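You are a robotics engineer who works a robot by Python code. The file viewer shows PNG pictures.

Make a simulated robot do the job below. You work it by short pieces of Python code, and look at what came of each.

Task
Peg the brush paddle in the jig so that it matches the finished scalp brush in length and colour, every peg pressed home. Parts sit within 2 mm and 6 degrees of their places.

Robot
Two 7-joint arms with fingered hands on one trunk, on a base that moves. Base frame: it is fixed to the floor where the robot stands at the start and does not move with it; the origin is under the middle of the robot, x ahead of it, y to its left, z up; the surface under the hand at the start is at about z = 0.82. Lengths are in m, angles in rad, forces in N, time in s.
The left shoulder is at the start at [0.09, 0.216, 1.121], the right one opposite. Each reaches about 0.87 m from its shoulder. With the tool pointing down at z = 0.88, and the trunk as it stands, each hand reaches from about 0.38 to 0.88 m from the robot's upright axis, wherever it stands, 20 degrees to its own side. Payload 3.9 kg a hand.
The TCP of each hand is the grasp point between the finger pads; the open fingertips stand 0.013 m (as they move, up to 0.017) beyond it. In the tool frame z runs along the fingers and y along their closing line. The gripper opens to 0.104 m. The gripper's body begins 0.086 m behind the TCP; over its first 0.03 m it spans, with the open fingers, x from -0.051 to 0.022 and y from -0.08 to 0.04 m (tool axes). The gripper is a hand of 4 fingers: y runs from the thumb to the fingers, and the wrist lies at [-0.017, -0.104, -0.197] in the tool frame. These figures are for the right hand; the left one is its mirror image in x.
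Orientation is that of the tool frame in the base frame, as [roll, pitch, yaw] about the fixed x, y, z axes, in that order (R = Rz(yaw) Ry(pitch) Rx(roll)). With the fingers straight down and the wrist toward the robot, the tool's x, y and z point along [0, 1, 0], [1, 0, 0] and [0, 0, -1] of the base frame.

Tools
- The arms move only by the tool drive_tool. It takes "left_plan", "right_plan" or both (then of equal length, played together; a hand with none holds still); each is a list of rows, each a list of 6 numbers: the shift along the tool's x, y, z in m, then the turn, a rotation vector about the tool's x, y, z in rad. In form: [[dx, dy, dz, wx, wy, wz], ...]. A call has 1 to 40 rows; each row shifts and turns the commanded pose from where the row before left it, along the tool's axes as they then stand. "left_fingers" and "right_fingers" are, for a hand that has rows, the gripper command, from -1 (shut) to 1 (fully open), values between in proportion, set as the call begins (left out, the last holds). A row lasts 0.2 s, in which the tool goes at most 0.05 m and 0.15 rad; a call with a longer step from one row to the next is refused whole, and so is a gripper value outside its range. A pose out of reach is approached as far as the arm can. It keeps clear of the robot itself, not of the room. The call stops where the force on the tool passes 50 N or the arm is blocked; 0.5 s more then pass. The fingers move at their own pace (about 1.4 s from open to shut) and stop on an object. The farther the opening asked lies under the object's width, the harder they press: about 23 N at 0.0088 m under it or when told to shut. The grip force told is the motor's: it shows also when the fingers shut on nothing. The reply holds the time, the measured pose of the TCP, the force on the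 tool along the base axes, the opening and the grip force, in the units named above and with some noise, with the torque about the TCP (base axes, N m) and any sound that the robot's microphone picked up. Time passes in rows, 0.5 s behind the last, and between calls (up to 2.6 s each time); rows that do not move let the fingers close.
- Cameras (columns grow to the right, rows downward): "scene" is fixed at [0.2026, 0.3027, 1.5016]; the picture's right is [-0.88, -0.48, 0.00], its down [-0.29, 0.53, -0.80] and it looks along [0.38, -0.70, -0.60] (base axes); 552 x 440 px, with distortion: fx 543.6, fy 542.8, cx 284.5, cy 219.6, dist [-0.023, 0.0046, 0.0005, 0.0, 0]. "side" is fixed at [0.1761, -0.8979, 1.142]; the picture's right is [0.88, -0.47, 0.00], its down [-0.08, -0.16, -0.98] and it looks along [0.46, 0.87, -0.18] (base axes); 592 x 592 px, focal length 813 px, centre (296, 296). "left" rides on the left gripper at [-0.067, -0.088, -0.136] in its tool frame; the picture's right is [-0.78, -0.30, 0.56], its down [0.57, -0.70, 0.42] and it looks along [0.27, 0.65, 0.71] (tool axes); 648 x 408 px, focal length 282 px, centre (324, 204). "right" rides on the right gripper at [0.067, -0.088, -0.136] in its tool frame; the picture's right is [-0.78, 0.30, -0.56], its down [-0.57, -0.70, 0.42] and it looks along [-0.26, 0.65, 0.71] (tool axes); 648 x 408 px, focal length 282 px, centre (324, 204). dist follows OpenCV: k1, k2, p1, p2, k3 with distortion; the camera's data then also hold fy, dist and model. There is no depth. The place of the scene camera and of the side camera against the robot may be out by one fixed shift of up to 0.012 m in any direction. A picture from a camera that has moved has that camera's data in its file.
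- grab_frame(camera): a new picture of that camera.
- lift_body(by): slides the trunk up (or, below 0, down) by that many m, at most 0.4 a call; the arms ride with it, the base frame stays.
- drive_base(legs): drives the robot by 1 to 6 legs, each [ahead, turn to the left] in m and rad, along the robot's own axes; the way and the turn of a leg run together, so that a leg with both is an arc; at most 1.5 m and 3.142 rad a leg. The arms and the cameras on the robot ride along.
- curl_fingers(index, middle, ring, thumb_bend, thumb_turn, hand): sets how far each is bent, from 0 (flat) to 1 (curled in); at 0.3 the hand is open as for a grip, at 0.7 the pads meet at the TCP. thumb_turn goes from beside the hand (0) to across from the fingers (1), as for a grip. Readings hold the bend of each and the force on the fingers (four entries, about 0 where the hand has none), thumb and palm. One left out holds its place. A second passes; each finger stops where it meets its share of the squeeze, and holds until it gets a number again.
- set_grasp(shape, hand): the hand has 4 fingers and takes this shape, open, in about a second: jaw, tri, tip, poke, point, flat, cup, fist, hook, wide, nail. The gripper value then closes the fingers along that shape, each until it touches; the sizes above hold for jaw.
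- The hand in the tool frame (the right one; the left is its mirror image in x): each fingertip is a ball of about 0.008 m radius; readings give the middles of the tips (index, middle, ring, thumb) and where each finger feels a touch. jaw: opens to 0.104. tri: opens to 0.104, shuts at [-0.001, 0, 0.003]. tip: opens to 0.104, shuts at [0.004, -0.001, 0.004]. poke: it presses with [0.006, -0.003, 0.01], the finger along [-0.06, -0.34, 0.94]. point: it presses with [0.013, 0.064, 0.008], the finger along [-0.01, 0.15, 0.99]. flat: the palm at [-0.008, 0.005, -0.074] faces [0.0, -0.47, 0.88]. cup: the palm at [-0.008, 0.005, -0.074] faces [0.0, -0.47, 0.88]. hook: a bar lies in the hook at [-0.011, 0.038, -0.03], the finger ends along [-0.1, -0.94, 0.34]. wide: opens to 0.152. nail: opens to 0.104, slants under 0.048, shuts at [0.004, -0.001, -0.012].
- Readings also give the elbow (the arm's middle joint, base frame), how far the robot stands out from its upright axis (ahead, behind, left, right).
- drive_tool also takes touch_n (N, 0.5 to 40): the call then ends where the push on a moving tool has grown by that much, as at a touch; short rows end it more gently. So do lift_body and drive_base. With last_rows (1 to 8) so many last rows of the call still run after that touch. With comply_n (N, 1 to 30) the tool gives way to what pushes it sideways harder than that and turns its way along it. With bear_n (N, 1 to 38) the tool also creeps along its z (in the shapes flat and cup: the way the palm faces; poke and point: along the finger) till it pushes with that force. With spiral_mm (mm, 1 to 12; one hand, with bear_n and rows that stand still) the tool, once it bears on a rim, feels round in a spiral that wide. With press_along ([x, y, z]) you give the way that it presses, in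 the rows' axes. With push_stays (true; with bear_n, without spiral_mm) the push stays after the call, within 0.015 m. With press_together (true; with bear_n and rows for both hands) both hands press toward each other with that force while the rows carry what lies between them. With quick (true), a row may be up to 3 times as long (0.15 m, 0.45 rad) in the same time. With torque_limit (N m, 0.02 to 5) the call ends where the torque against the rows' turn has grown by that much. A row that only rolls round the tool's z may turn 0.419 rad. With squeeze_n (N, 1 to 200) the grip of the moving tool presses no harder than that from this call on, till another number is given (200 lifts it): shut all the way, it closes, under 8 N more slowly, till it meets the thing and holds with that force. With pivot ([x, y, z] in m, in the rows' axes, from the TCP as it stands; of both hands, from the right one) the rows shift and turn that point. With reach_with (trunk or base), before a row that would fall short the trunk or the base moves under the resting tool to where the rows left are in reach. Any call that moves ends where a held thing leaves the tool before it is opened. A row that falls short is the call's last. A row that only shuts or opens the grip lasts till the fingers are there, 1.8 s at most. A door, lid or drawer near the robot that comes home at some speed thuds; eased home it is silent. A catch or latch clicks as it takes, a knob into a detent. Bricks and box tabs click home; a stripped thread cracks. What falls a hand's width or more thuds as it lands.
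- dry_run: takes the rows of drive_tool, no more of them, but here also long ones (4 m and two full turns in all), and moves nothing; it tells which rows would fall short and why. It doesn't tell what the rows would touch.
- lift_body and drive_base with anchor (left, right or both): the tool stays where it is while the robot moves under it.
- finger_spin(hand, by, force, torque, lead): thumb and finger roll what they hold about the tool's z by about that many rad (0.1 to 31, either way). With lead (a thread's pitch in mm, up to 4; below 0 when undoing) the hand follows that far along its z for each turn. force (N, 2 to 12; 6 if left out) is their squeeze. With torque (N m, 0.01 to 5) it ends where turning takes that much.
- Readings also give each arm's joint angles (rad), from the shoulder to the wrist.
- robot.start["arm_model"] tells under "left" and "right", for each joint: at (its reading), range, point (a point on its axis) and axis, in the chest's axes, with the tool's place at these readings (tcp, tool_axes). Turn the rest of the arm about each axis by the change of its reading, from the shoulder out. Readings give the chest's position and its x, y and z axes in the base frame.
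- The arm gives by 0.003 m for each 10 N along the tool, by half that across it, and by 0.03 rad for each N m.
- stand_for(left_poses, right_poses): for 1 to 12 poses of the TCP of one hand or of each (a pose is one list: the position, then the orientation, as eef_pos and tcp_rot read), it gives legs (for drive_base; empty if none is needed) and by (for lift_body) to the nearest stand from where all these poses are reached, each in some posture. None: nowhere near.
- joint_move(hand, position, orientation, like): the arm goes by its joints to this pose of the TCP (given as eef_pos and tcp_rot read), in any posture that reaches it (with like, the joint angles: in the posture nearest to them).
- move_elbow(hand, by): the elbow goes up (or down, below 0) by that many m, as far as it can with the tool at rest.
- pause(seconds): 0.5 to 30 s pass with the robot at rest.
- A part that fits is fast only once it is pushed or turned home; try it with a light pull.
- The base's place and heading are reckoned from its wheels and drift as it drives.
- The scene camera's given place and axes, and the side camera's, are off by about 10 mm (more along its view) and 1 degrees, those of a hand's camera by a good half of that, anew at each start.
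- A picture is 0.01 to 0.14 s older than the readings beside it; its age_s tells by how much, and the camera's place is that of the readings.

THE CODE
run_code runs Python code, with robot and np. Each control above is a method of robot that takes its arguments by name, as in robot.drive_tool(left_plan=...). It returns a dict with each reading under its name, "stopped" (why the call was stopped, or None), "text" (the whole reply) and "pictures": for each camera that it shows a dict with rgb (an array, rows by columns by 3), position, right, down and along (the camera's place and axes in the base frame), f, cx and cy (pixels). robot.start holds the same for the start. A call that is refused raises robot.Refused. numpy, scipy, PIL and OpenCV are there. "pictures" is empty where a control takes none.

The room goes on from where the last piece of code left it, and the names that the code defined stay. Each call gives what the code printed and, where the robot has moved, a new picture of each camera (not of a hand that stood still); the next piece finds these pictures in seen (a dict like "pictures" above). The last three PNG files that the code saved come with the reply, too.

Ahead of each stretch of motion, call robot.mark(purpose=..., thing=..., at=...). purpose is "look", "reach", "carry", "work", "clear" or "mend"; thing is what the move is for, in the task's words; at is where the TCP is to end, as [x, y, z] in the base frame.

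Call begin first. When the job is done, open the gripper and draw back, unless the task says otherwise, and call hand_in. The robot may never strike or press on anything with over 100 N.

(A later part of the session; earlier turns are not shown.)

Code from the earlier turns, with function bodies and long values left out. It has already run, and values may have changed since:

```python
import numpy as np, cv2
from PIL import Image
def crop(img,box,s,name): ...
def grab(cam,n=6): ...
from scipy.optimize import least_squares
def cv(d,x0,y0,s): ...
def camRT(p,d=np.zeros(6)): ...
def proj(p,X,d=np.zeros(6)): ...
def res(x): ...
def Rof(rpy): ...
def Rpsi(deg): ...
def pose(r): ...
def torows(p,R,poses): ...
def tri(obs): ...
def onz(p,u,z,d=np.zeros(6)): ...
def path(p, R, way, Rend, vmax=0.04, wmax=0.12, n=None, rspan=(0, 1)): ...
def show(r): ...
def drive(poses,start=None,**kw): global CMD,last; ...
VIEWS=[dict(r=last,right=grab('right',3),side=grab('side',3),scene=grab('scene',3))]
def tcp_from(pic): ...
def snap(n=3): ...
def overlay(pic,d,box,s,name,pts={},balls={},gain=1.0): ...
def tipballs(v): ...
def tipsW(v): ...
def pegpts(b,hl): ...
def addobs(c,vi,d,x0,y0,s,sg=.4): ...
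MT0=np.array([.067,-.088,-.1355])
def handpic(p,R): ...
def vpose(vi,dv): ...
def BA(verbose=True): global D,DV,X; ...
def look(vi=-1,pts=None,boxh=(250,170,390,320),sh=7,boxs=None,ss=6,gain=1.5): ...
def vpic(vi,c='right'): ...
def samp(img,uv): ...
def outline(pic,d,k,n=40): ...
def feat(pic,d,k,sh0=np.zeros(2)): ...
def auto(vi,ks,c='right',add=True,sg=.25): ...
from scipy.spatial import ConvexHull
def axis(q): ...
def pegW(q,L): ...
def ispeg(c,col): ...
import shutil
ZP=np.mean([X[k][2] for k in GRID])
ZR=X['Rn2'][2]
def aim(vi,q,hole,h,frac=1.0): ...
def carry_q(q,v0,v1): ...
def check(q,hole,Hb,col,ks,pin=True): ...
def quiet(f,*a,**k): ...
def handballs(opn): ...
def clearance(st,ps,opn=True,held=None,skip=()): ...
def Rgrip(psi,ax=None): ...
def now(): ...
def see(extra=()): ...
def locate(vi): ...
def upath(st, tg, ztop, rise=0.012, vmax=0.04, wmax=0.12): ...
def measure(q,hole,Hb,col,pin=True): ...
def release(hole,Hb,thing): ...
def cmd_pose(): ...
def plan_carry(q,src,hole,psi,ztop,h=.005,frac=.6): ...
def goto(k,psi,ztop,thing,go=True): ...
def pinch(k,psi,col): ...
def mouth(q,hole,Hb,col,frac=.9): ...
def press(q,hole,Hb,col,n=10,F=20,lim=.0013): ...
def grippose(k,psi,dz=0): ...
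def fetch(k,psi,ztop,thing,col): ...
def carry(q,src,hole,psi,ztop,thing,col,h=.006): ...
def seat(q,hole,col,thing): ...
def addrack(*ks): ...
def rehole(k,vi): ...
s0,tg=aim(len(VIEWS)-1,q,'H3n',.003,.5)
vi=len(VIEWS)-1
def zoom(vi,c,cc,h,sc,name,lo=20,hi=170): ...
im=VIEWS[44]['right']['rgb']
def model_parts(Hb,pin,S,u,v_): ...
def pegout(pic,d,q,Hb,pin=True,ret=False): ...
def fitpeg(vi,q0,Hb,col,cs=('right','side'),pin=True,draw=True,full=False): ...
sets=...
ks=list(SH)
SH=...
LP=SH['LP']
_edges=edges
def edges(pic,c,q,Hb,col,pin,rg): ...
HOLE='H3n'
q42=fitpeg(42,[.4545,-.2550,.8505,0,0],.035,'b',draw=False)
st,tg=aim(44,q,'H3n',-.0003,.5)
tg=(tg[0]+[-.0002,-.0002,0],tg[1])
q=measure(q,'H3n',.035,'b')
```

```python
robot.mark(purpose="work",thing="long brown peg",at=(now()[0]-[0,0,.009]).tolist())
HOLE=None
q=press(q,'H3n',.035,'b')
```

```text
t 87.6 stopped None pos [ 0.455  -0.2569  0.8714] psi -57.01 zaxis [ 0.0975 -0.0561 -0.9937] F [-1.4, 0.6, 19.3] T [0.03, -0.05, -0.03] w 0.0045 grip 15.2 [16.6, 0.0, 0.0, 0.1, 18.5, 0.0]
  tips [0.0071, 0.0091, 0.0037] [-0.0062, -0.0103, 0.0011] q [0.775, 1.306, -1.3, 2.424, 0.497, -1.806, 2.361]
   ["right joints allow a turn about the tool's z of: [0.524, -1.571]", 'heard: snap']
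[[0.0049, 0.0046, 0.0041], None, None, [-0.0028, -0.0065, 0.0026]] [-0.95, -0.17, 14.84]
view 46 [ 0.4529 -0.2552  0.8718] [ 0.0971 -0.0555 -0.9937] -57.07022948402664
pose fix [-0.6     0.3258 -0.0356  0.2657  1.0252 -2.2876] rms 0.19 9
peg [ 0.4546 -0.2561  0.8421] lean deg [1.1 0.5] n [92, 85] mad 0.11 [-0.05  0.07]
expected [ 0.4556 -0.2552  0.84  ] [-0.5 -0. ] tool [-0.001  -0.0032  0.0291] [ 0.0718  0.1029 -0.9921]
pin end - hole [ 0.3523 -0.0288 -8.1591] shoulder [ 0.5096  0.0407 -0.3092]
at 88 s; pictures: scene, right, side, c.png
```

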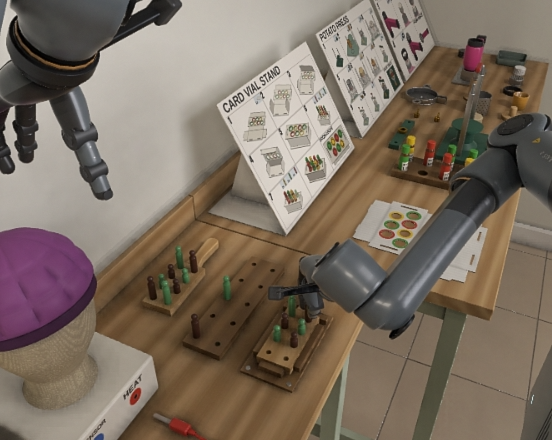

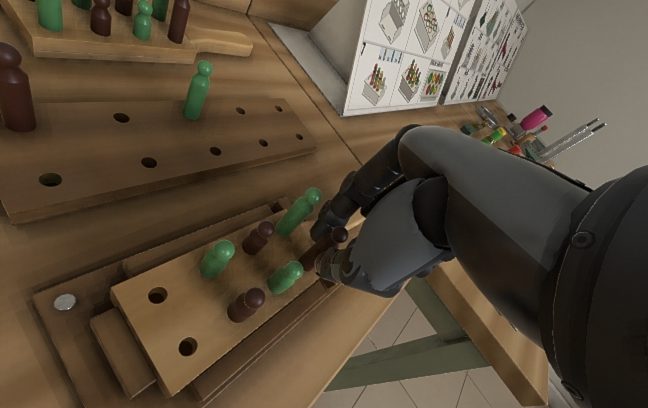

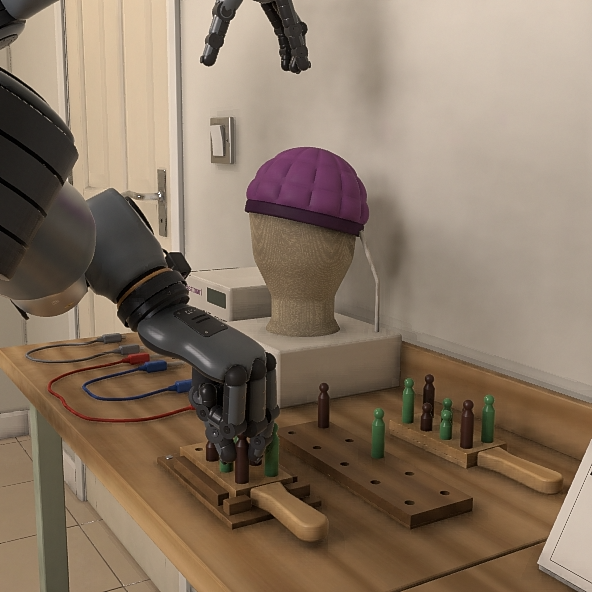

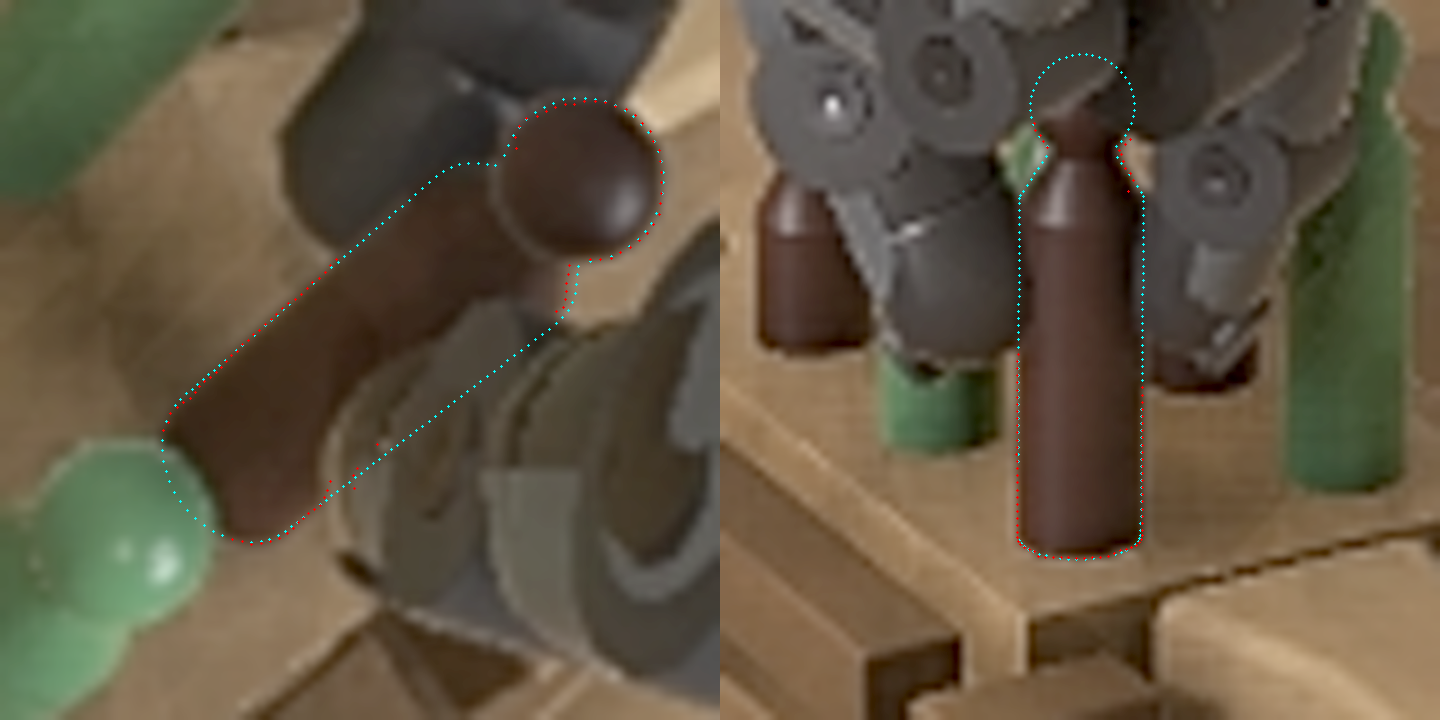

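```python
release('H3n',.035,'long brown peg');addrack('Pf4')
q=fitpeg(len(VIEWS)-1,np.r_[X['H3n'],0,0],.035,'b',pin=False,draw=False);print((q[:3]-X['H3n'])*1000)
p_,R_=grippose('Pf0',-38);print('camera',p_+R_@MT0)
q=fetch('Pf0',-38,.945,'long brown peg','b')
```

```text
t 90.1 stopped None pos [ 0.4559 -0.2575  0.8725] psi -57.01 zaxis [ 0.0975 -0.0561 -0.9937] F [0.2, -0.1, 0.6] T [0.02, 0.0, 0.02] w 0.0238 grip 0.1 [0.0, 0.0, 0.0, 0.0, 0.0, 0.0]
  tips [0.0083, 0.0181, 0.0036] [-0.0015, -0.0198, 0.0027] q [0.775, 1.307, -1.295, 2.429, 0.501, -1.813, 2.361]
   ["right joints allow a turn about the tool's z of: [0.524, -1.571]"]
view 47 [ 0.455  -0.2548  0.8723] [ 0.0975 -0.0548 -0.9937] -57.07528379543498
pose fix [-0.3161  0.5736  0.1423  0.3257  1.5826 -1.1542] rms 0.21 10
peg [ 0.4546 -0.2562  0.8426] lean deg [1.9 0.8] n [113, 112] mad 0.13 [0.12 0.17]
[ 0.4459 -0.0499  0.1346]
camera [ 0.567  -0.0401  0.9998]
cmd [ 0.4543 -0.2577  0.8605] true-cmd mm [ 1.2363  0.7244 12.1672] mrad [ -4.6857 -12.8677  -1.7147] fit 0.35760696257860536
rows 12 clear (0.0029, 'H2n', 0) at grip (0.0406, 'S0n', 0) every row is in reach
t 92.9 stopped None pos [ 0.6002 -0.1482  0.8731] psi -37.98 zaxis [ 0.0463  0.0032 -0.9989] F [0.4, -1.1, 0.0] T [0.02, -0.01, 0.0] w 0.0239 grip 0.0 [0.0, 0.1, 0.1, 0.0, 0.1, 0.0]
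  tips [0.0083, 0.0181, 0.0036] [-0.0015, -0.0198, 0.0027] q [1.037, 0.904, -1.314, 1.908, 0.59, -1.581, 1.958]
   ["right joints allow a turn about the tool's z of: [1.222, -1.571]"]
view 48 [ 0.6005 -0.1472  0.8727] [ 0.0455  0.003  -0.999 ] -37.876741146181985
pose fix [ 0.5137  0.1994 -0.8772  0.9503  0.1404 -0.3469] rms 0.18 3
off [-0.5727 -1.2463 -1.2993]
t 93.6 stopped None pos [ 0.6023 -0.1463  0.8652] psi -37.98 zaxis [ 0.0463  0.0032 -0.9989] F [0.6, 0.1, -0.3] T [0.0, 0.03, 0.01] w 0.0239 grip 0.1 [0.1, 0.0, 0.0, 0.1, 0.1, 0.1]
  tips [0.0083, 0.0181, 0.0036] [-0.0015, -0.0198, 0.0027] q [1.033, 0.89, -1.319, 1.888, 0.581, -1.573, 1.962]
   ["right joints allow a turn about the tool's z of: [1.222, -1.571]"]
view 49 [ 0.6024 -0.1452  0.8663] [ 0.0469  0.0029 -0.9989] -37.88063755341646
pose fix [ 0.3354 -0.0625  0.9915  0.16    0.1652  0.0028] rms 0.27 4
off in tool mm [ 1.1584  0.8447 -0.6051]
t 95.1 stopped None pos [ 0.6008 -0.1458  0.866 ] psi -37.98 zaxis [ 0.0475  0.0048 -0.9989] F [0.7, 0.0, -0.3] T [-0.03, -0.05, 0.01] w 0.0093 grip 15.1 [12.7, 0.0, 0.0, 0.0, 12.2, 0.0]
  tips [0.0069, 0.0083, 0.0042] [-0.0022, -0.0122, 0.0024] q [1.03, 0.894, -1.321, 1.897, 0.578, -1.576, 1.965]
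   ["right joints allow a turn about the tool's z of: [1.222, -1.571]"]
[[0.0043, 0.0037, 0.0034], None, None, [-0.0005, -0.0079, 0.0019]]
view 50 [ 0.6006 -0.1442  0.8657] [ 0.0487  0.0024 -0.9988] -37.97759321657669
drop ['Pf0']
pose fix [-0.0761 -0.5007 -0.3598  1.0878  0.4412 -0.4527] rms 0.25 3
peg [ 0.602  -0.1427  0.8346] lean deg [-4.7 -2.9] n [75, 112] mad 0.18 [0.06 0.15]
tool [ 0.0026 -0.0022  0.0311] [-0.0575 -0.0001 -0.9983]
at 95 s; pictures: scene, right, side, c.png
```

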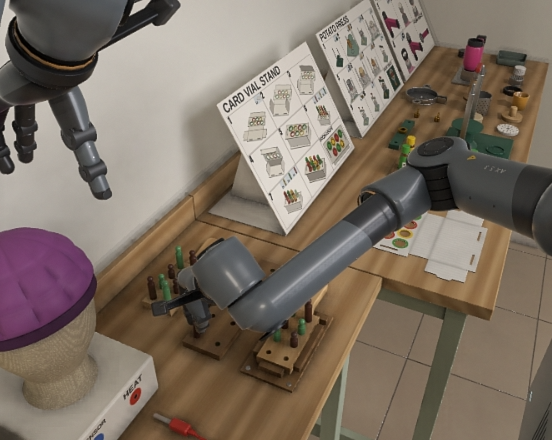

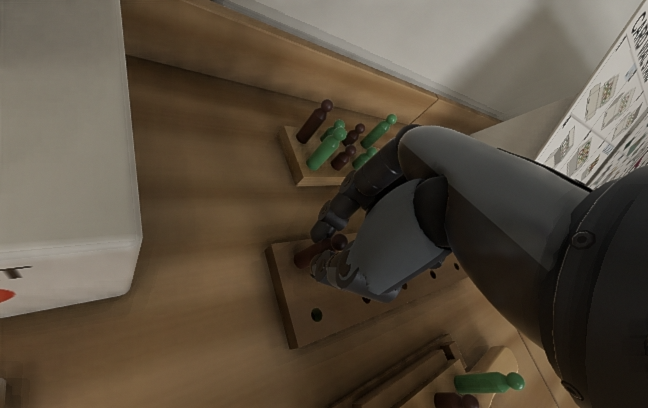

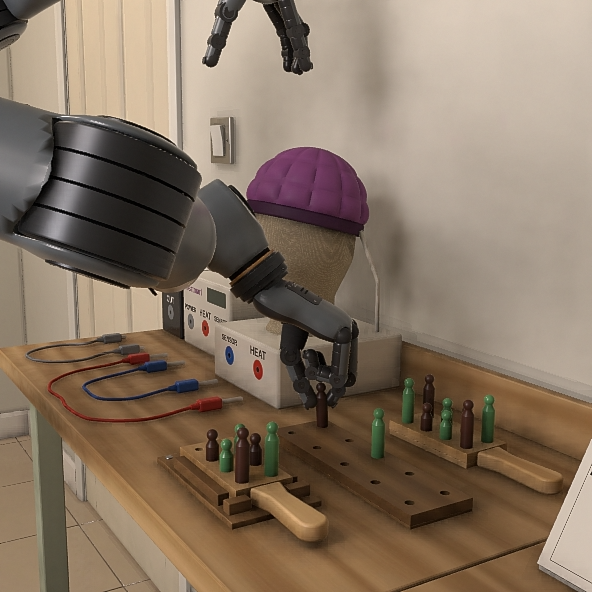

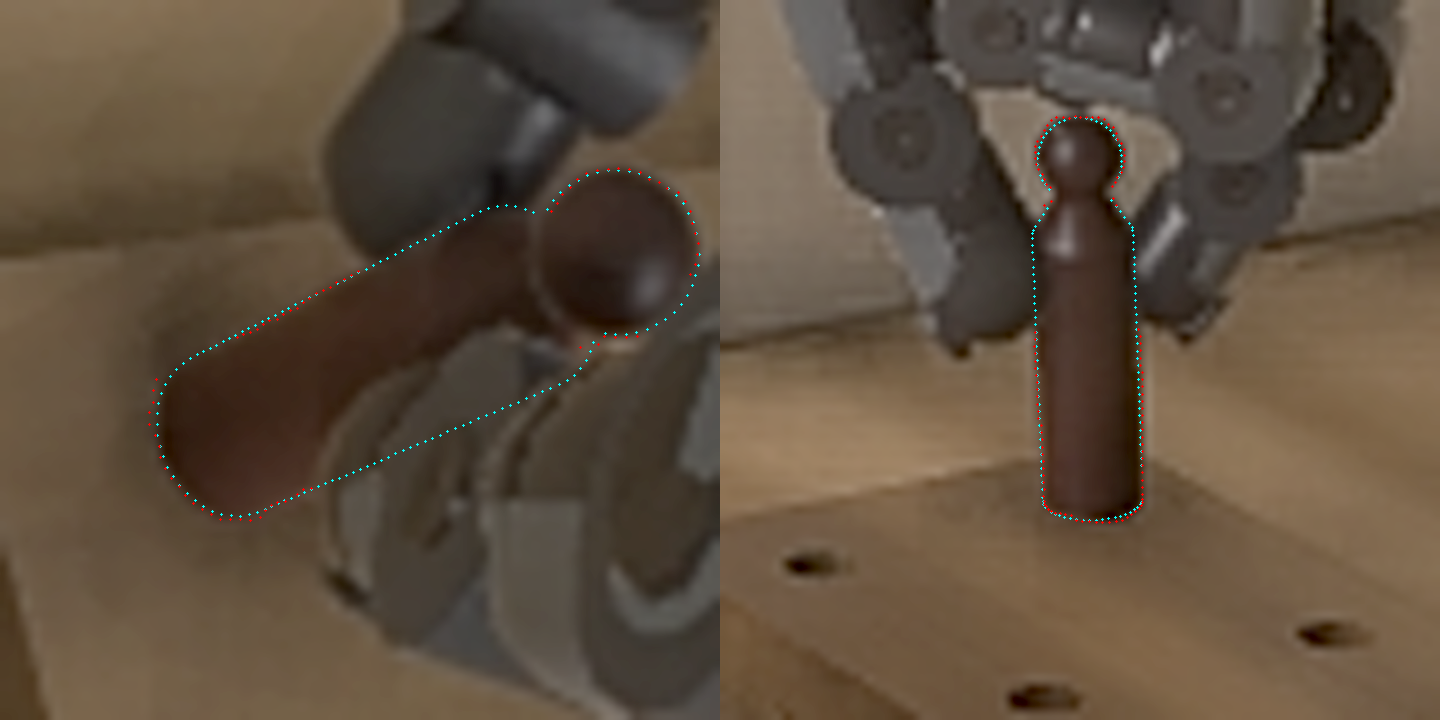

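```python
HOLE='H0f'
q=carry(q,'Pf0','H0f',-38,.925,'long brown peg','b',h=.007)
vi=len(VIEWS)-1
for k in['H0f','H0n']:rehole(k,vi)
```

```text
cmd [ 0.6012 -0.1457  0.8673] true-cmd mm [-0.5156 -0.6064 -1.6336] mrad [ 5.0246 -4.2511 -1.0282] fit 0.46590815155220117
rows 9 clear (0.0184, 'H1f', 8) every row is in reach
t 97.4 stopped None pos [ 0.4808 -0.1673  0.8882] psi -38.28 zaxis [ 0.0243  0.0025 -0.9997] F [-1.0, -0.3, -0.1] T [0.0, -0.01, 0.0] w 0.0078 grip 14.9 [13.2, 0.0, 0.1, 0.1, 12.7, 0.0]
  tips [0.0069, 0.0083, 0.0042] [-0.0013, -0.0131, 0.002] q [0.902, 1.126, -1.295, 2.368, 0.557, -1.756, 2.108]
   ["right joints allow a turn about the tool's z of: [0.873, -5.061]"]
[[0.0052, 0.0046, 0.0035], None, None, [-0.0006, -0.0073, 0.0021]]
view 51 [ 0.48   -0.1655  0.8892] [ 0.0238 -0.0016 -0.9997] -38.3069822479751
pose fix [-1.2496 -0.2142 -0.2102 -0.4152  0.4368 -1.2317] rms 0.21 11
peg [ 0.4796 -0.1648  0.8565] lean deg [-1.4 -1. ] n [69, 133] mad 0.15 [-0.02  0.02]
expected [ 0.4786 -0.1653  0.8568] [-0.2 -0. ] tool [ 0.0017 -0.0022  0.0315] [-0.0133  0.009  -0.9999]
pin end - hole [1.2405 0.0457 6.2285] shoulder [ 1.0434 -0.0955 14.0766]
H0f [-0.1352  0.1441  0.    ]
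H0n [ 0.0145 -0.0535  0.    ]
at 97 s; pictures: scene, right, side, c.png
```

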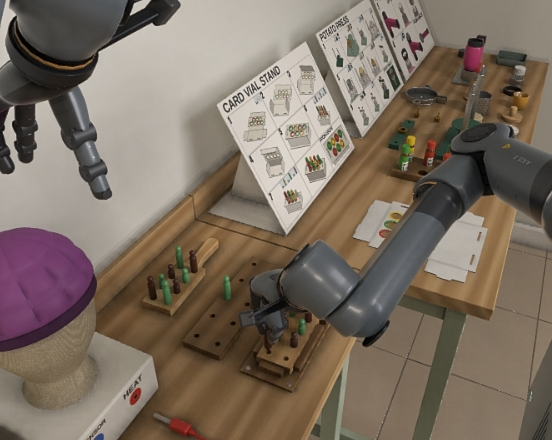

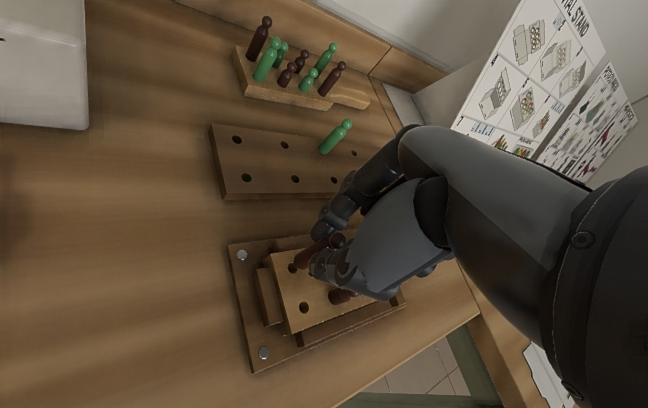

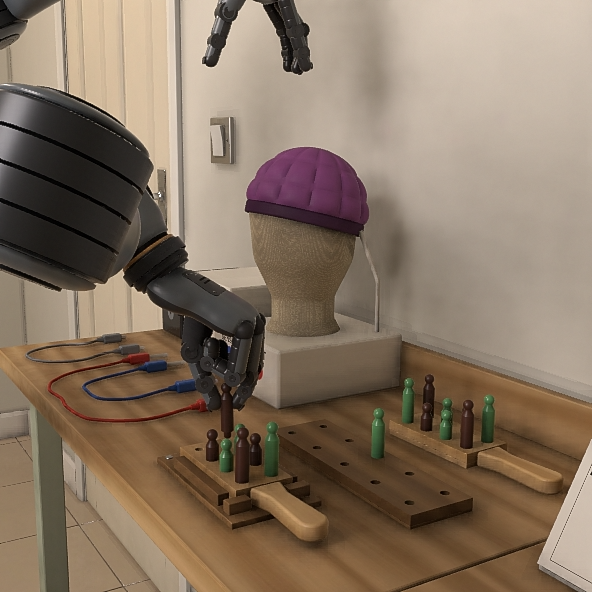

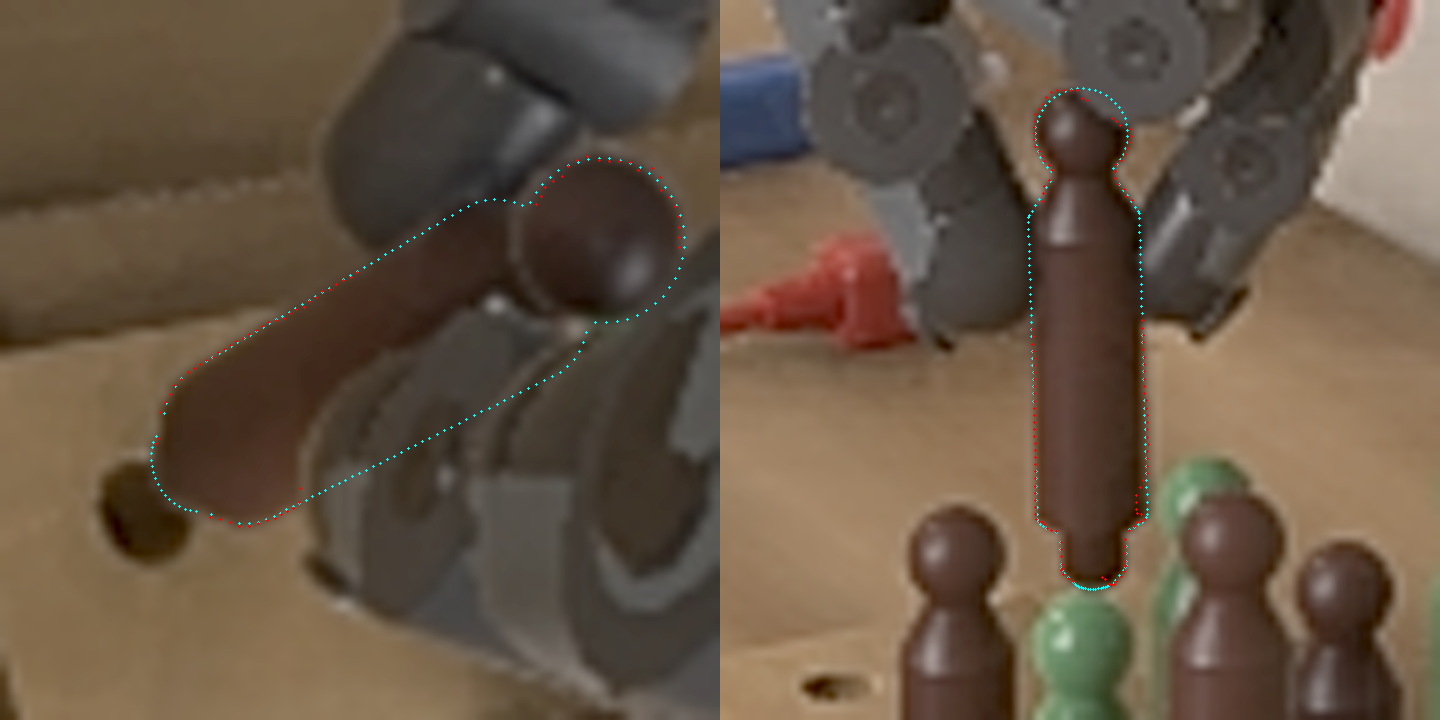

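```python
def seat(q,hole,col,thing):
    global HOLE
    e=X[hole]-q[:3];robot.mark(purpose="work",thing=thing,at=(now()[0]+e).tolist())
    HOLE=hole;q=mouth(q,hole,.035,col);shutil.copy('c.png','a.png');HOLE=None
    return press(q,hole,.035,col,lim=.0009)
q=seat(q,'H0f','b','long brown peg')
```

```text
clear (0.017, 'H1f', 2)
t 98.2 stopped None pos [ 0.4792 -0.1665  0.8815] psi -38.20 zaxis [ 0.0004 -0.0118 -0.9999] F [0.1, 0.1, 0.7] T [-0.01, -0.02, -0.01] w 0.0078 grip 14.9 [13.6, 0.0, 0.0, 0.1, 12.8, 0.1]
  tips [0.0069, 0.0083, 0.0042] [-0.0013, -0.0131, 0.002] q [0.904, 1.107, -1.302, 2.347, 0.567, -1.765, 2.096]
   ["right joints allow a turn about the tool's z of: [0.873, -5.061]"]
view 52 [ 0.4787 -0.1645  0.8828] [ 0.0016 -0.0141 -0.9999] -38.24811207100431
pose fix [-0.1553 -0.1044  0.0914 -1.0756 -0.0233 -1.0829] rms 0.27 12
peg [ 0.4785 -0.1645  0.8502] lean deg [-0.2  0.2] n [57, 110] mad 0.14 [0.02 0.09]
expected [ 0.4783 -0.1643  0.8501] [-0.1 -0.2] tool [ 0.0016 -0.002   0.0313] [-0.0095  0.0039 -0.9999]
pin end - hole [ 0.0215  0.1422 -0.0548] shoulder [-0.0037  0.1653  7.7969]
t 100.6 stopped None pos [ 0.4793 -0.1655  0.8688] psi -38.32 zaxis [ 0.0127 -0.0075 -0.9999] F [-0.6, 0.5, 17.1] T [0.01, 0.01, -0.04] w 0.0097 grip 14.9 [13.7, 0.0, 0.0, 0.0, 15.7, 0.0]
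  tips [0.0066, 0.0077, 0.0035] [-0.0024, -0.0128, 0.0013] q [0.883, 1.091, -1.323, 2.321, 0.522, -1.742, 2.105]
   ["right joints allow a turn about the tool's z of: [0.873, -1.571]", 'heard: snap']
[[0.005, 0.0043, 0.0027], None, None, [-0.0003, -0.0066, 0.001]] [-0.24, 0.12, 13.93]
view 53 [ 0.4802 -0.1636  0.87  ] [ 0.0142 -0.0085 -0.9999] -38.232512690215614
pose fix [ 0.4075  0.4011  1.3476 -1.3467 -0.3354 -0.2826] rms 0.25 9
peg [ 0.4784 -0.1645  0.8421] lean deg [ 0.8 -0.1] n [73, 63] mad 0.12 [0.   0.21]
expected [ 0.4796 -0.1629  0.8388] [-0.9 -0.1] tool [-0.0004 -0.0019  0.028 ] [ 0.0084  0.0271 -0.9996]
pin end - hole [-0.2755  0.17   -8.18  ] shoulder [-0.1697  0.1591 -0.3289]
at 101 s; pictures: scene, right, side, a.png, c.png
```

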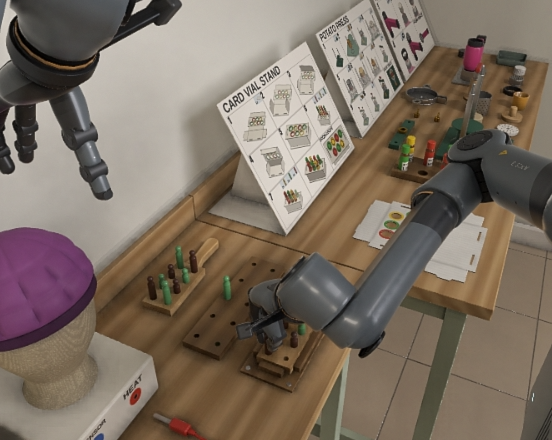

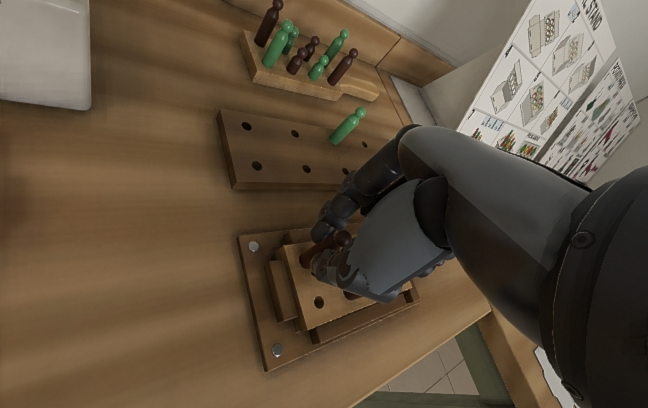

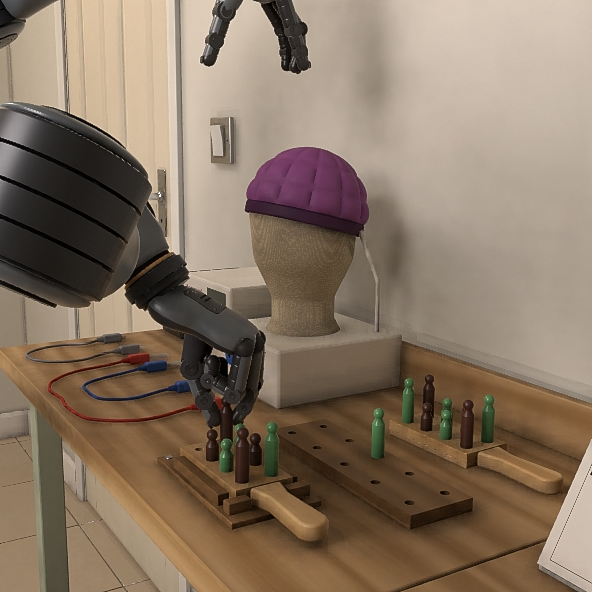

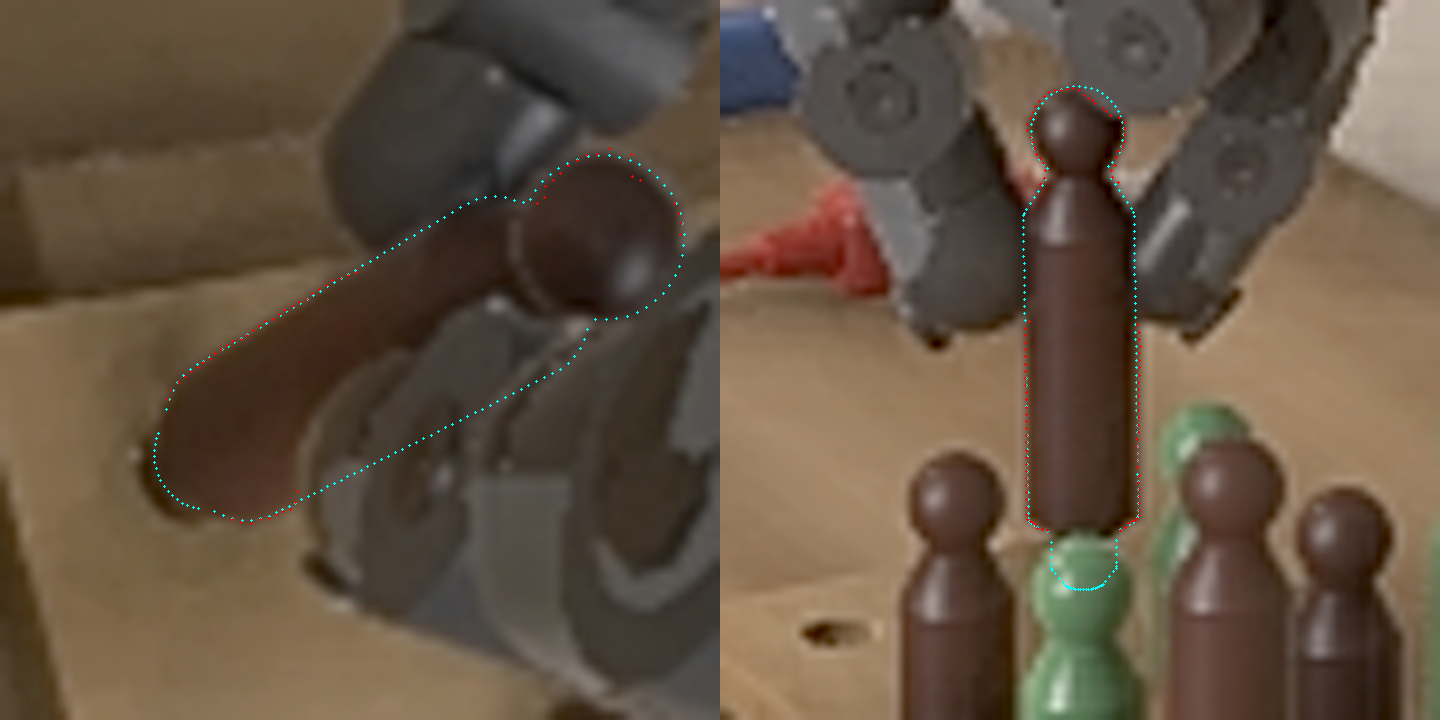

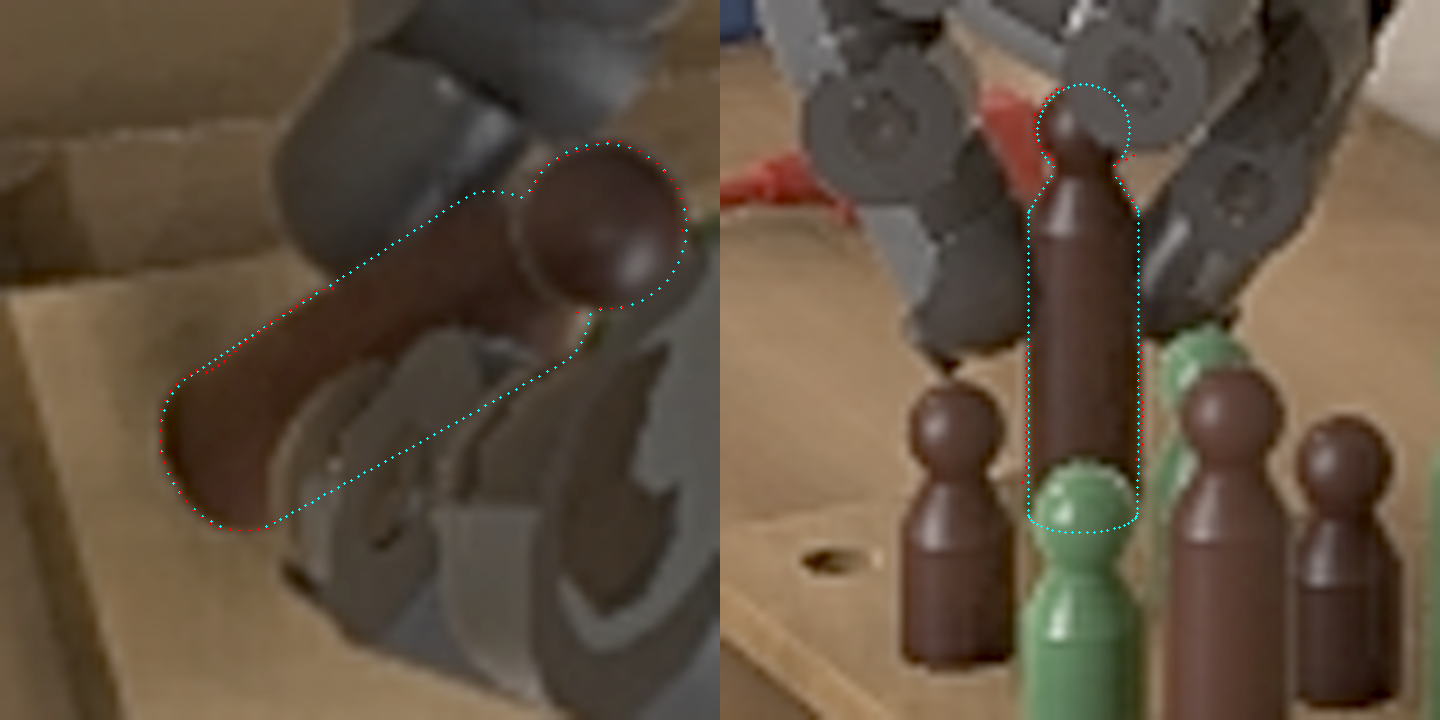

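```python
release('H0f',.035,'long brown peg');addrack('Pf0')
q=fitpeg(len(VIEWS)-1,np.r_[X['H0f'],0,0],.035,'b',pin=False,draw=False);print((q[:3]-X['H0f'])*1000)
q=fetch('Pf2',-48,.945,'long green peg','g')
```

```text
t 103.4 stopped None pos [ 0.4818 -0.1656  0.8714] psi -38.32 zaxis [ 0.0114 -0.009  -0.9999] F [-0.1, 0.1, -0.2] T [-0.03, -0.01, 0.0] w 0.0241 grip 0.1 [0.0, 0.0, 0.0, 0.1, 0.0, 0.0]
  tips [0.0078, 0.0178, 0.0042] [0.0001, -0.0193, 0.0034] q [0.885, 1.089, -1.318, 2.325, 0.525, -1.749, 2.103]
   ["right joints allow a turn about the tool's z of: [0.873, -4.887]"]
view 54 [ 0.4803 -0.1639  0.8709] [ 0.0146 -0.011  -0.9998] -38.28624339529488
pose fix [-0.5529  0.71   -0.0792 -0.4014 -0.2105 -0.698 ] rms 0.19 8
peg [ 0.4791 -0.1645  0.8421] lean deg [ 1.1 -0.3] n [92, 103] mad 0.14 [-0.07  0.05]
[ 0.5325  0.1871 -0.2988]
cmd [ 0.4787 -0.1667  0.8602] true-cmd mm [ 2.5856  1.7741 11.13  ] mrad [  5.6838 -13.4697  -5.057 ] fit 0.48980393627364943
rows 11 clear (0.0045, 'H0f', 0) at grip (0.0454, 'S3n', 0) every row is in reach
t 106.1 stopped None pos [ 0.6083 -0.2497  0.8745] psi -48.19 zaxis [ 0.0503 -0.0067 -0.9987] F [0.3, 0.6, -0.4] T [0.02, 0.02, -0.01] w 0.0241 grip 0.1 [0.0, 0.0, 0.1, 0.0, 0.0, 0.0]
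  tips [0.0078, 0.0178, 0.0042] [0.0001, -0.0193, 0.0034] q [0.937, 1.073, -1.215, 1.906, 0.616, -1.56, 1.958]
   ["right joints allow a turn about the tool's z of: [1.222, -1.396]"]
view 55 [ 0.6072 -0.2467  0.8748] [ 0.0471 -0.0078 -0.9989] -48.08718114436122
pose fix [-0.6949  1.0179 -0.4382  0.5965  0.2295 -0.3371] rms 0.21 9
off [ 1.4057 -2.0465  0.5397]
t 106.9 stopped None pos [ 0.6057 -0.2461  0.8632] psi -48.19 zaxis [ 0.0495 -0.0088 -0.9987] F [-0.1, 0.0, 0.0] T [0.05, 0.01, 0.02] w 0.0241 grip 0.1 [0.0, 0.0, 0.0, 0.0, 0.0, 0.1]
  tips [0.0078, 0.0178, 0.0042] [0.0001, -0.0193, 0.0034] q [0.925, 1.059, -1.223, 1.901, 0.597, -1.557, 1.97]
   ["right joints allow a turn about the tool's z of: [1.222, -1.396]"]
view 56 [ 0.6054 -0.2442  0.8657] [ 0.0488 -0.0065 -0.9988] -48.068312199946305
pose fix [-0.4028  0.51    1.7441  0.6598 -0.9084 -0.9459] rms 0.29 10
off in tool mm [ 0.0065 -1.4028  0.5232]
t 108.4 stopped None pos [ 0.606  -0.2472  0.863 ] psi -48.25 zaxis [ 0.0502 -0.0082 -0.9987] F [-0.2, 0.3, 0.5] T [0.03, 0.02, 0.02] w 0.0096 grip 14.9 [13.4, 0.1, 0.0, 0.1, 13.0, 0.0]
  tips [0.009, 0.0086, 0.003] [-0.0034, -0.0123, 0.0017] q [0.925, 1.059, -1.223, 1.897, 0.597, -1.553, 1.969]
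   ["right joints allow a turn about the tool's z of: [1.222, -1.396]"]
[[0.0053, 0.005, 0.0027], None, None, [-0.0006, -0.0067, 0.0018]]
view 57 [ 0.6064 -0.2451  0.8645] [ 0.0491 -0.0058 -0.9988] -48.14354864349254
pose fix [-0.07    0.6931  1.4092 -0.2693 -0.5009  0.2758] rms 0.20 7
peg [ 0.6068 -0.2447  0.8333] lean deg [-0.   0.8] n [81, 116] mad 0.24 [ 0.81 -0.06]
tool [ 0.0009 -0.002   0.0311] [ 0.0407  0.0301 -0.9987]
at 108 s; pictures: scene, right, side, c.png
```

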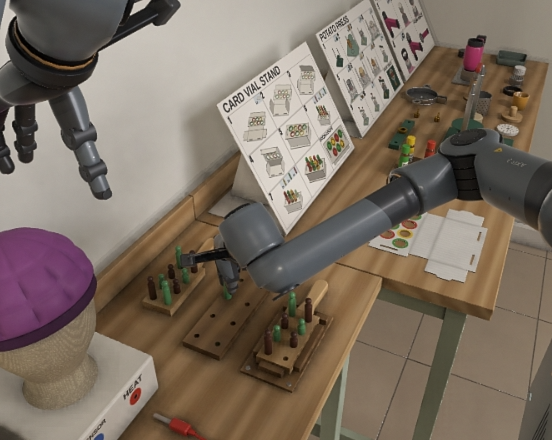

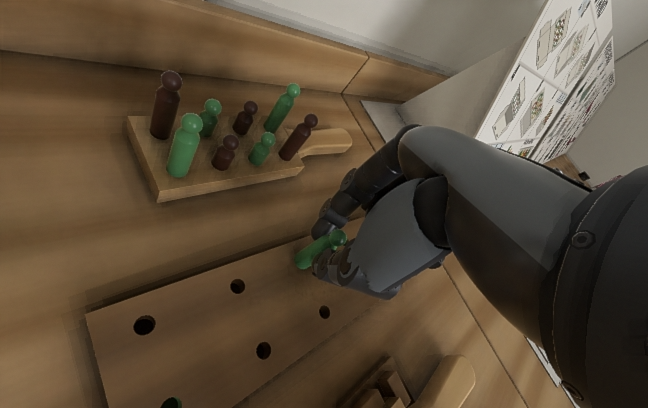

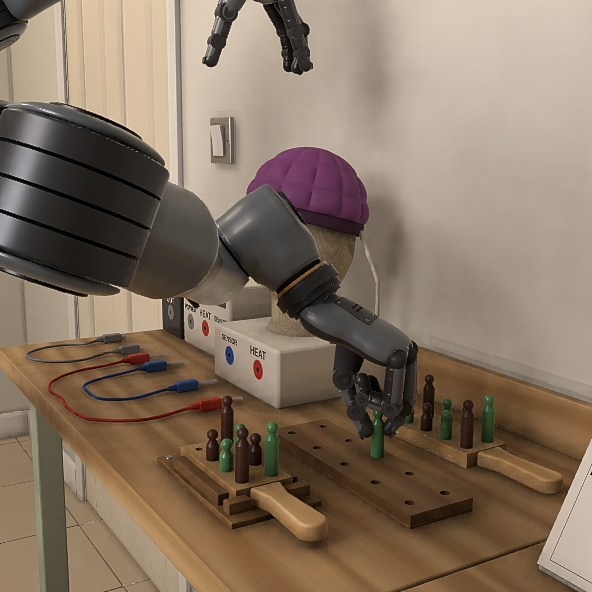

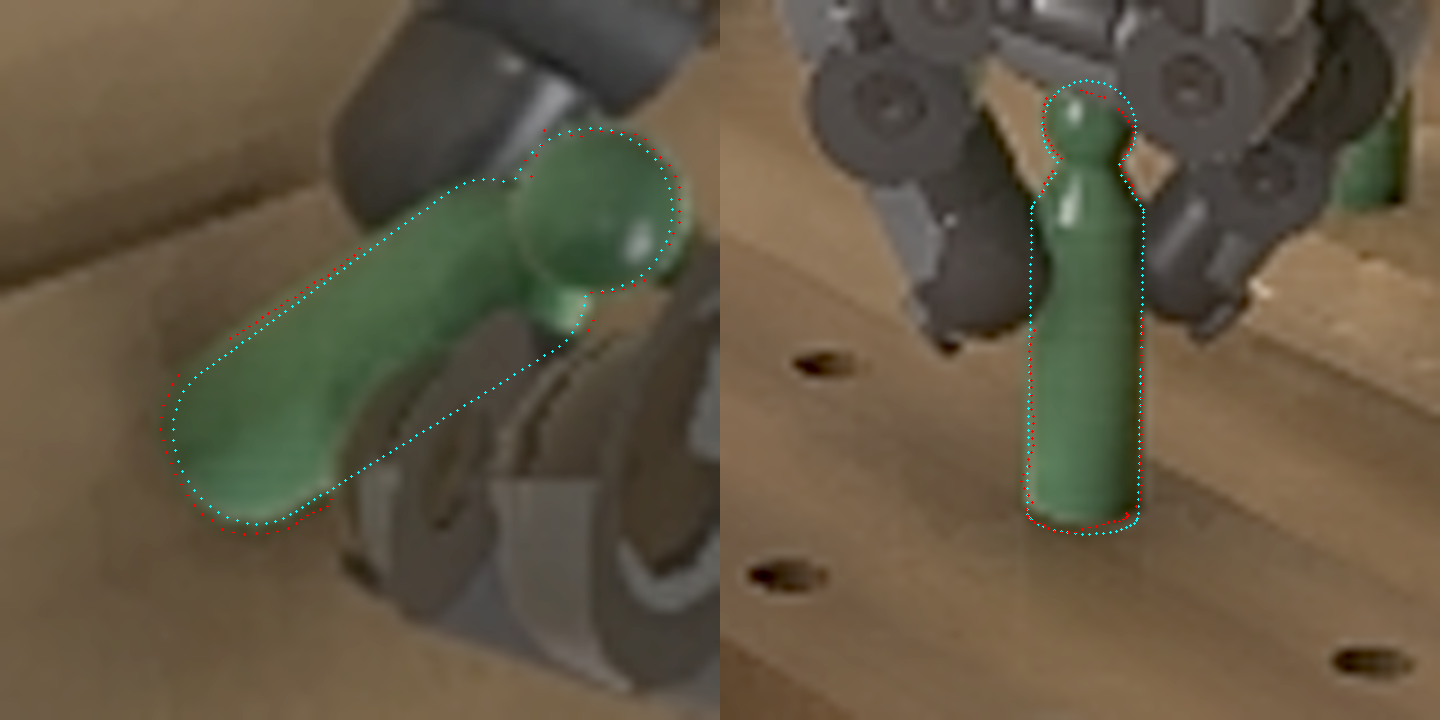

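```python
GM=1
def _edges(pic,c,q,Hb,col,pin,rg):
    rgb=pic['rgb'].astype(float);L,N,ID,fn=pegout(pic,D[c],q,Hb,pin,True);U=proj(pic,pegW(q,L),D[c]);ts=np.arange(-rg,rg+.01,.1)
    P=U[None]+ts[:,None,None]*N[None];a=samp(rgb,P-1.6*N);b=samp(rgb,P+1.6*N);o_=samp(rgb,P+.6*N);i_=samp(rgb,P-.6*N);df=o_-i_
    sat=lambda x:(x[...,0]-x[...,2])/(x[...,0]+x[...,2]+1)
    wood=(sat(b)>.15)&(b[...,0]>b[...,1]+8)&(b[...,1]>b[...,2]+12)
    if col=='g':
        if GM==0:G=np.maximum(df[...,0]-df[...,1]*.5,0)*ispeg(a,'g')*(wood|(ID==0)&~ispeg(b,'g'))
        else:
            G=np.maximum(df[...,0]-df[...,1],0);tm=ts[np.argmax(G*ispeg(a,'g'),0)];E=U+tm[:,None]*N;a=samp(rgb,E-2*N);b=samp(rgb,E+2.5*N)
            wood=(sat(b)>.15)&(b[...,0]>b[...,1]+8)&(b[...,1]>b[...,2]+12);G=G*(ispeg(a,'g')&wood)[None]
    else:
        ins=(a[...,0]>a[...,1]+8)&(a[...,1]<a[...,2]+20)&(a[...,1]<.8*b[...,1])
        G=np.maximum(df[...,1],0)*ins*(wood|(ID==0))
    w=G.max(0);W=np.maximum(G-.6*w,0)+1e-9;t=(W*ts[:,None]).sum(0)/W.sum(0);ok=(w>5)&(np.abs(t)<rg-.2)
    return L[ok],N[ok],(U+t[:,None]*N)[ok],(lambda S:fn(S,ok))
for GM in(0,1):
    print('GM',GM)
    for v_,k,z,hb in[(55,'Pf2',ZR,.035),(56,'Pf2',ZR,.035),(31,'Pf3',ZR,.035),(32,'Pf3',ZR,.035),(36,'H3f',ZP,.035),(57,'Pf2',ZR,.035)]:
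        t=fitpeg(v_,np.r_[X[k][:2],z,0,0],hb,'g',pin=False,draw=v_==57);print('    ',(t[:3]-np.r_[X[k][:2],z])*1000)
q=t
```

```text
GM 0
peg [ 0.6085 -0.2429  0.833 ] lean deg [-0.4 -0.9] n [96, 161] mad 0.14 [-0.25  0.01]
     [ 0.2846  0.4758 -0.3028]
peg [ 0.6083 -0.2431  0.8327] lean deg [-0.3 -0.7] n [110, 151] mad 0.14 [-0.08 -0.05]
     [ 0.1014  0.2344 -0.6285]
peg [ 0.6112 -0.2928  0.8329] lean deg [-0.2 -0.8] n [105, 161] mad 0.14 [-0.3  0. ]
     [ 0.3249  0.5484 -0.3862]
peg [ 0.6111 -0.2928  0.8327] lean deg [-0.2 -0.7] n [114, 151] mad 0.13 [-0.13 -0.  ]
     [ 0.2584  0.4846 -0.5486]
peg [ 0.4844 -0.2545  0.8421] lean deg [ 0.9 -0.3] n [93, 90] mad 0.14 [ 0.02 -0.19]
     [ 0.5624  0.4886 -0.2752]
peg [ 0.6068 -0.2447  0.8333] lean deg [-0.   0.8] n [81, 116] mad 0.24 [ 0.81 -0.06]
     [-1.3908 -1.3216 -0.0137]
GM 1
peg [ 0.6081 -0.2433  0.8332] lean deg [ 0.1 -0.1] n [110, 161] mad 0.14 [ 0.3  -0.03]
     [-0.1263  0.0751 -0.0814]
peg [ 0.608  -0.2434  0.8331] lean deg [0.1 0.1] n [101, 140] mad 0.14 [ 0.34 -0.08]
     [-0.2014  0.0019 -0.1804]
peg [ 0.6107 -0.2933  0.8333] lean deg [0.3 0.1] n [100, 157] mad 0.11 [ 0.32 -0.04]
     [-0.1025  0.0419 -0.0263]
peg [ 0.6109 -0.2932  0.8332] lean deg [ 0.1 -0.1] n [101, 146] mad 0.12 [ 0.32 -0.03]
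     [ 0.0128  0.1701 -0.0919]
peg [ 0.4844 -0.2545  0.8423] lean deg [ 0.9 -0.4] n [80, 84] mad 0.14 [0.19 0.01]
     [ 0.4773  0.5389 -0.0821]
peg [ 0.6073 -0.2438  0.8341] lean deg [-1.1 -0.5] n [80, 103] mad 0.12 [ 0.33 -0.14]
     [-0.9493 -0.411   0.8311]
at 108 s; pictures: c.png
```

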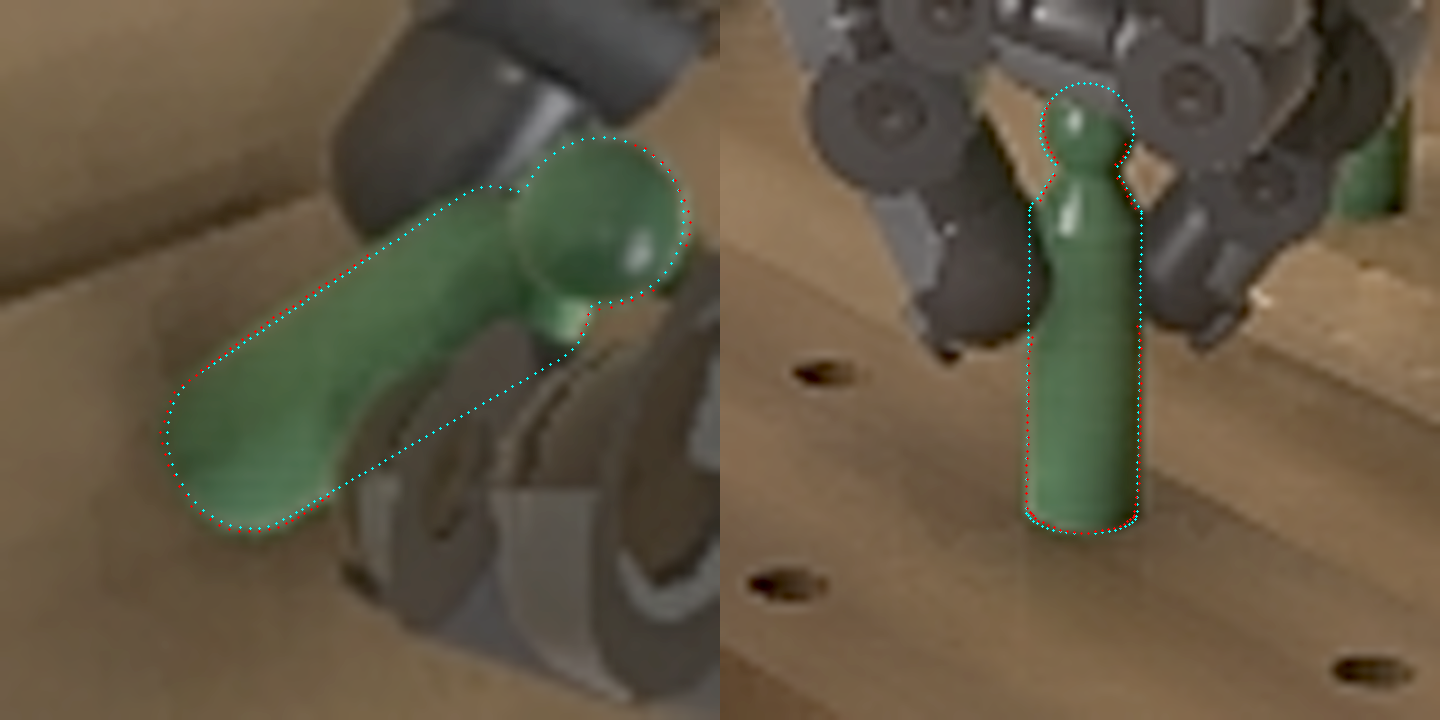

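```python
GM=1;HOLE='H0n'
q=carry(q,'Pf2','H0n',-57,.955,'long green peg','g',h=.007)
vi=len(VIEWS)-1
hn=rehole('H0n',vi);auto(vi,['H0n'],c='side',add=False)
```

```text
cmd [ 0.6062 -0.2465  0.865 ] true-cmd mm [-0.2601  0.027  -0.6178] mrad [ -2.8005 -10.0001  -5.5291] fit 0.4802700172164812
rows 13 clear (0.0074, 'H0f', 12) every row is in reach
t 111.4 stopped None pos [ 0.4479 -0.1678  0.8885] psi -56.60 zaxis [ 0.0462 -0.0265 -0.9986] F [0.2, -0.1, -0.7] T [-0.01, 0.0, -0.02] w 0.0089 grip 15.0 [15.0, 0.1, 0.0, 0.1, 15.0, 0.0]
  tips [0.0084, 0.0086, 0.004] [-0.0008, -0.0115, 0.0016] q [1.105, 1.079, -1.484, 2.407, 0.775, -1.929, 2.569]
   ["right joints allow a turn about the tool's z of: [0.349, -5.411]"]
[[0.0059, 0.005, 0.0028], None, None, [0.0016, -0.0065, 0.001]]
view 58 [ 0.4487 -0.1674  0.8878] [ 0.0458 -0.028  -0.9986] -56.77452924527722
pose fix [-0.6822 -1.0235 -0.027   1.2913  1.4917 -1.7628] rms 0.16 12
peg [ 0.4495 -0.1658  0.8578] lean deg [0.4 0.4] n [65, 118] mad 0.11 [ 0.21 -0.05]
expected [ 0.4484 -0.1666  0.8582] [0.1 0.3] tool [ 0.0029 -0.0026  0.0307] [ 0.0329  0.0444 -0.9985]
pin end - hole [0.8973 0.6786 7.5071] shoulder [ 0.9537  0.7273 15.3586]
H0n [0.0104 0.3112 0.    ]
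H0n shift [-0.14 -0.22] dr -0.37 ok 1.00 mad 0.15
at 111 s; pictures: scene, right, side, c.png
```

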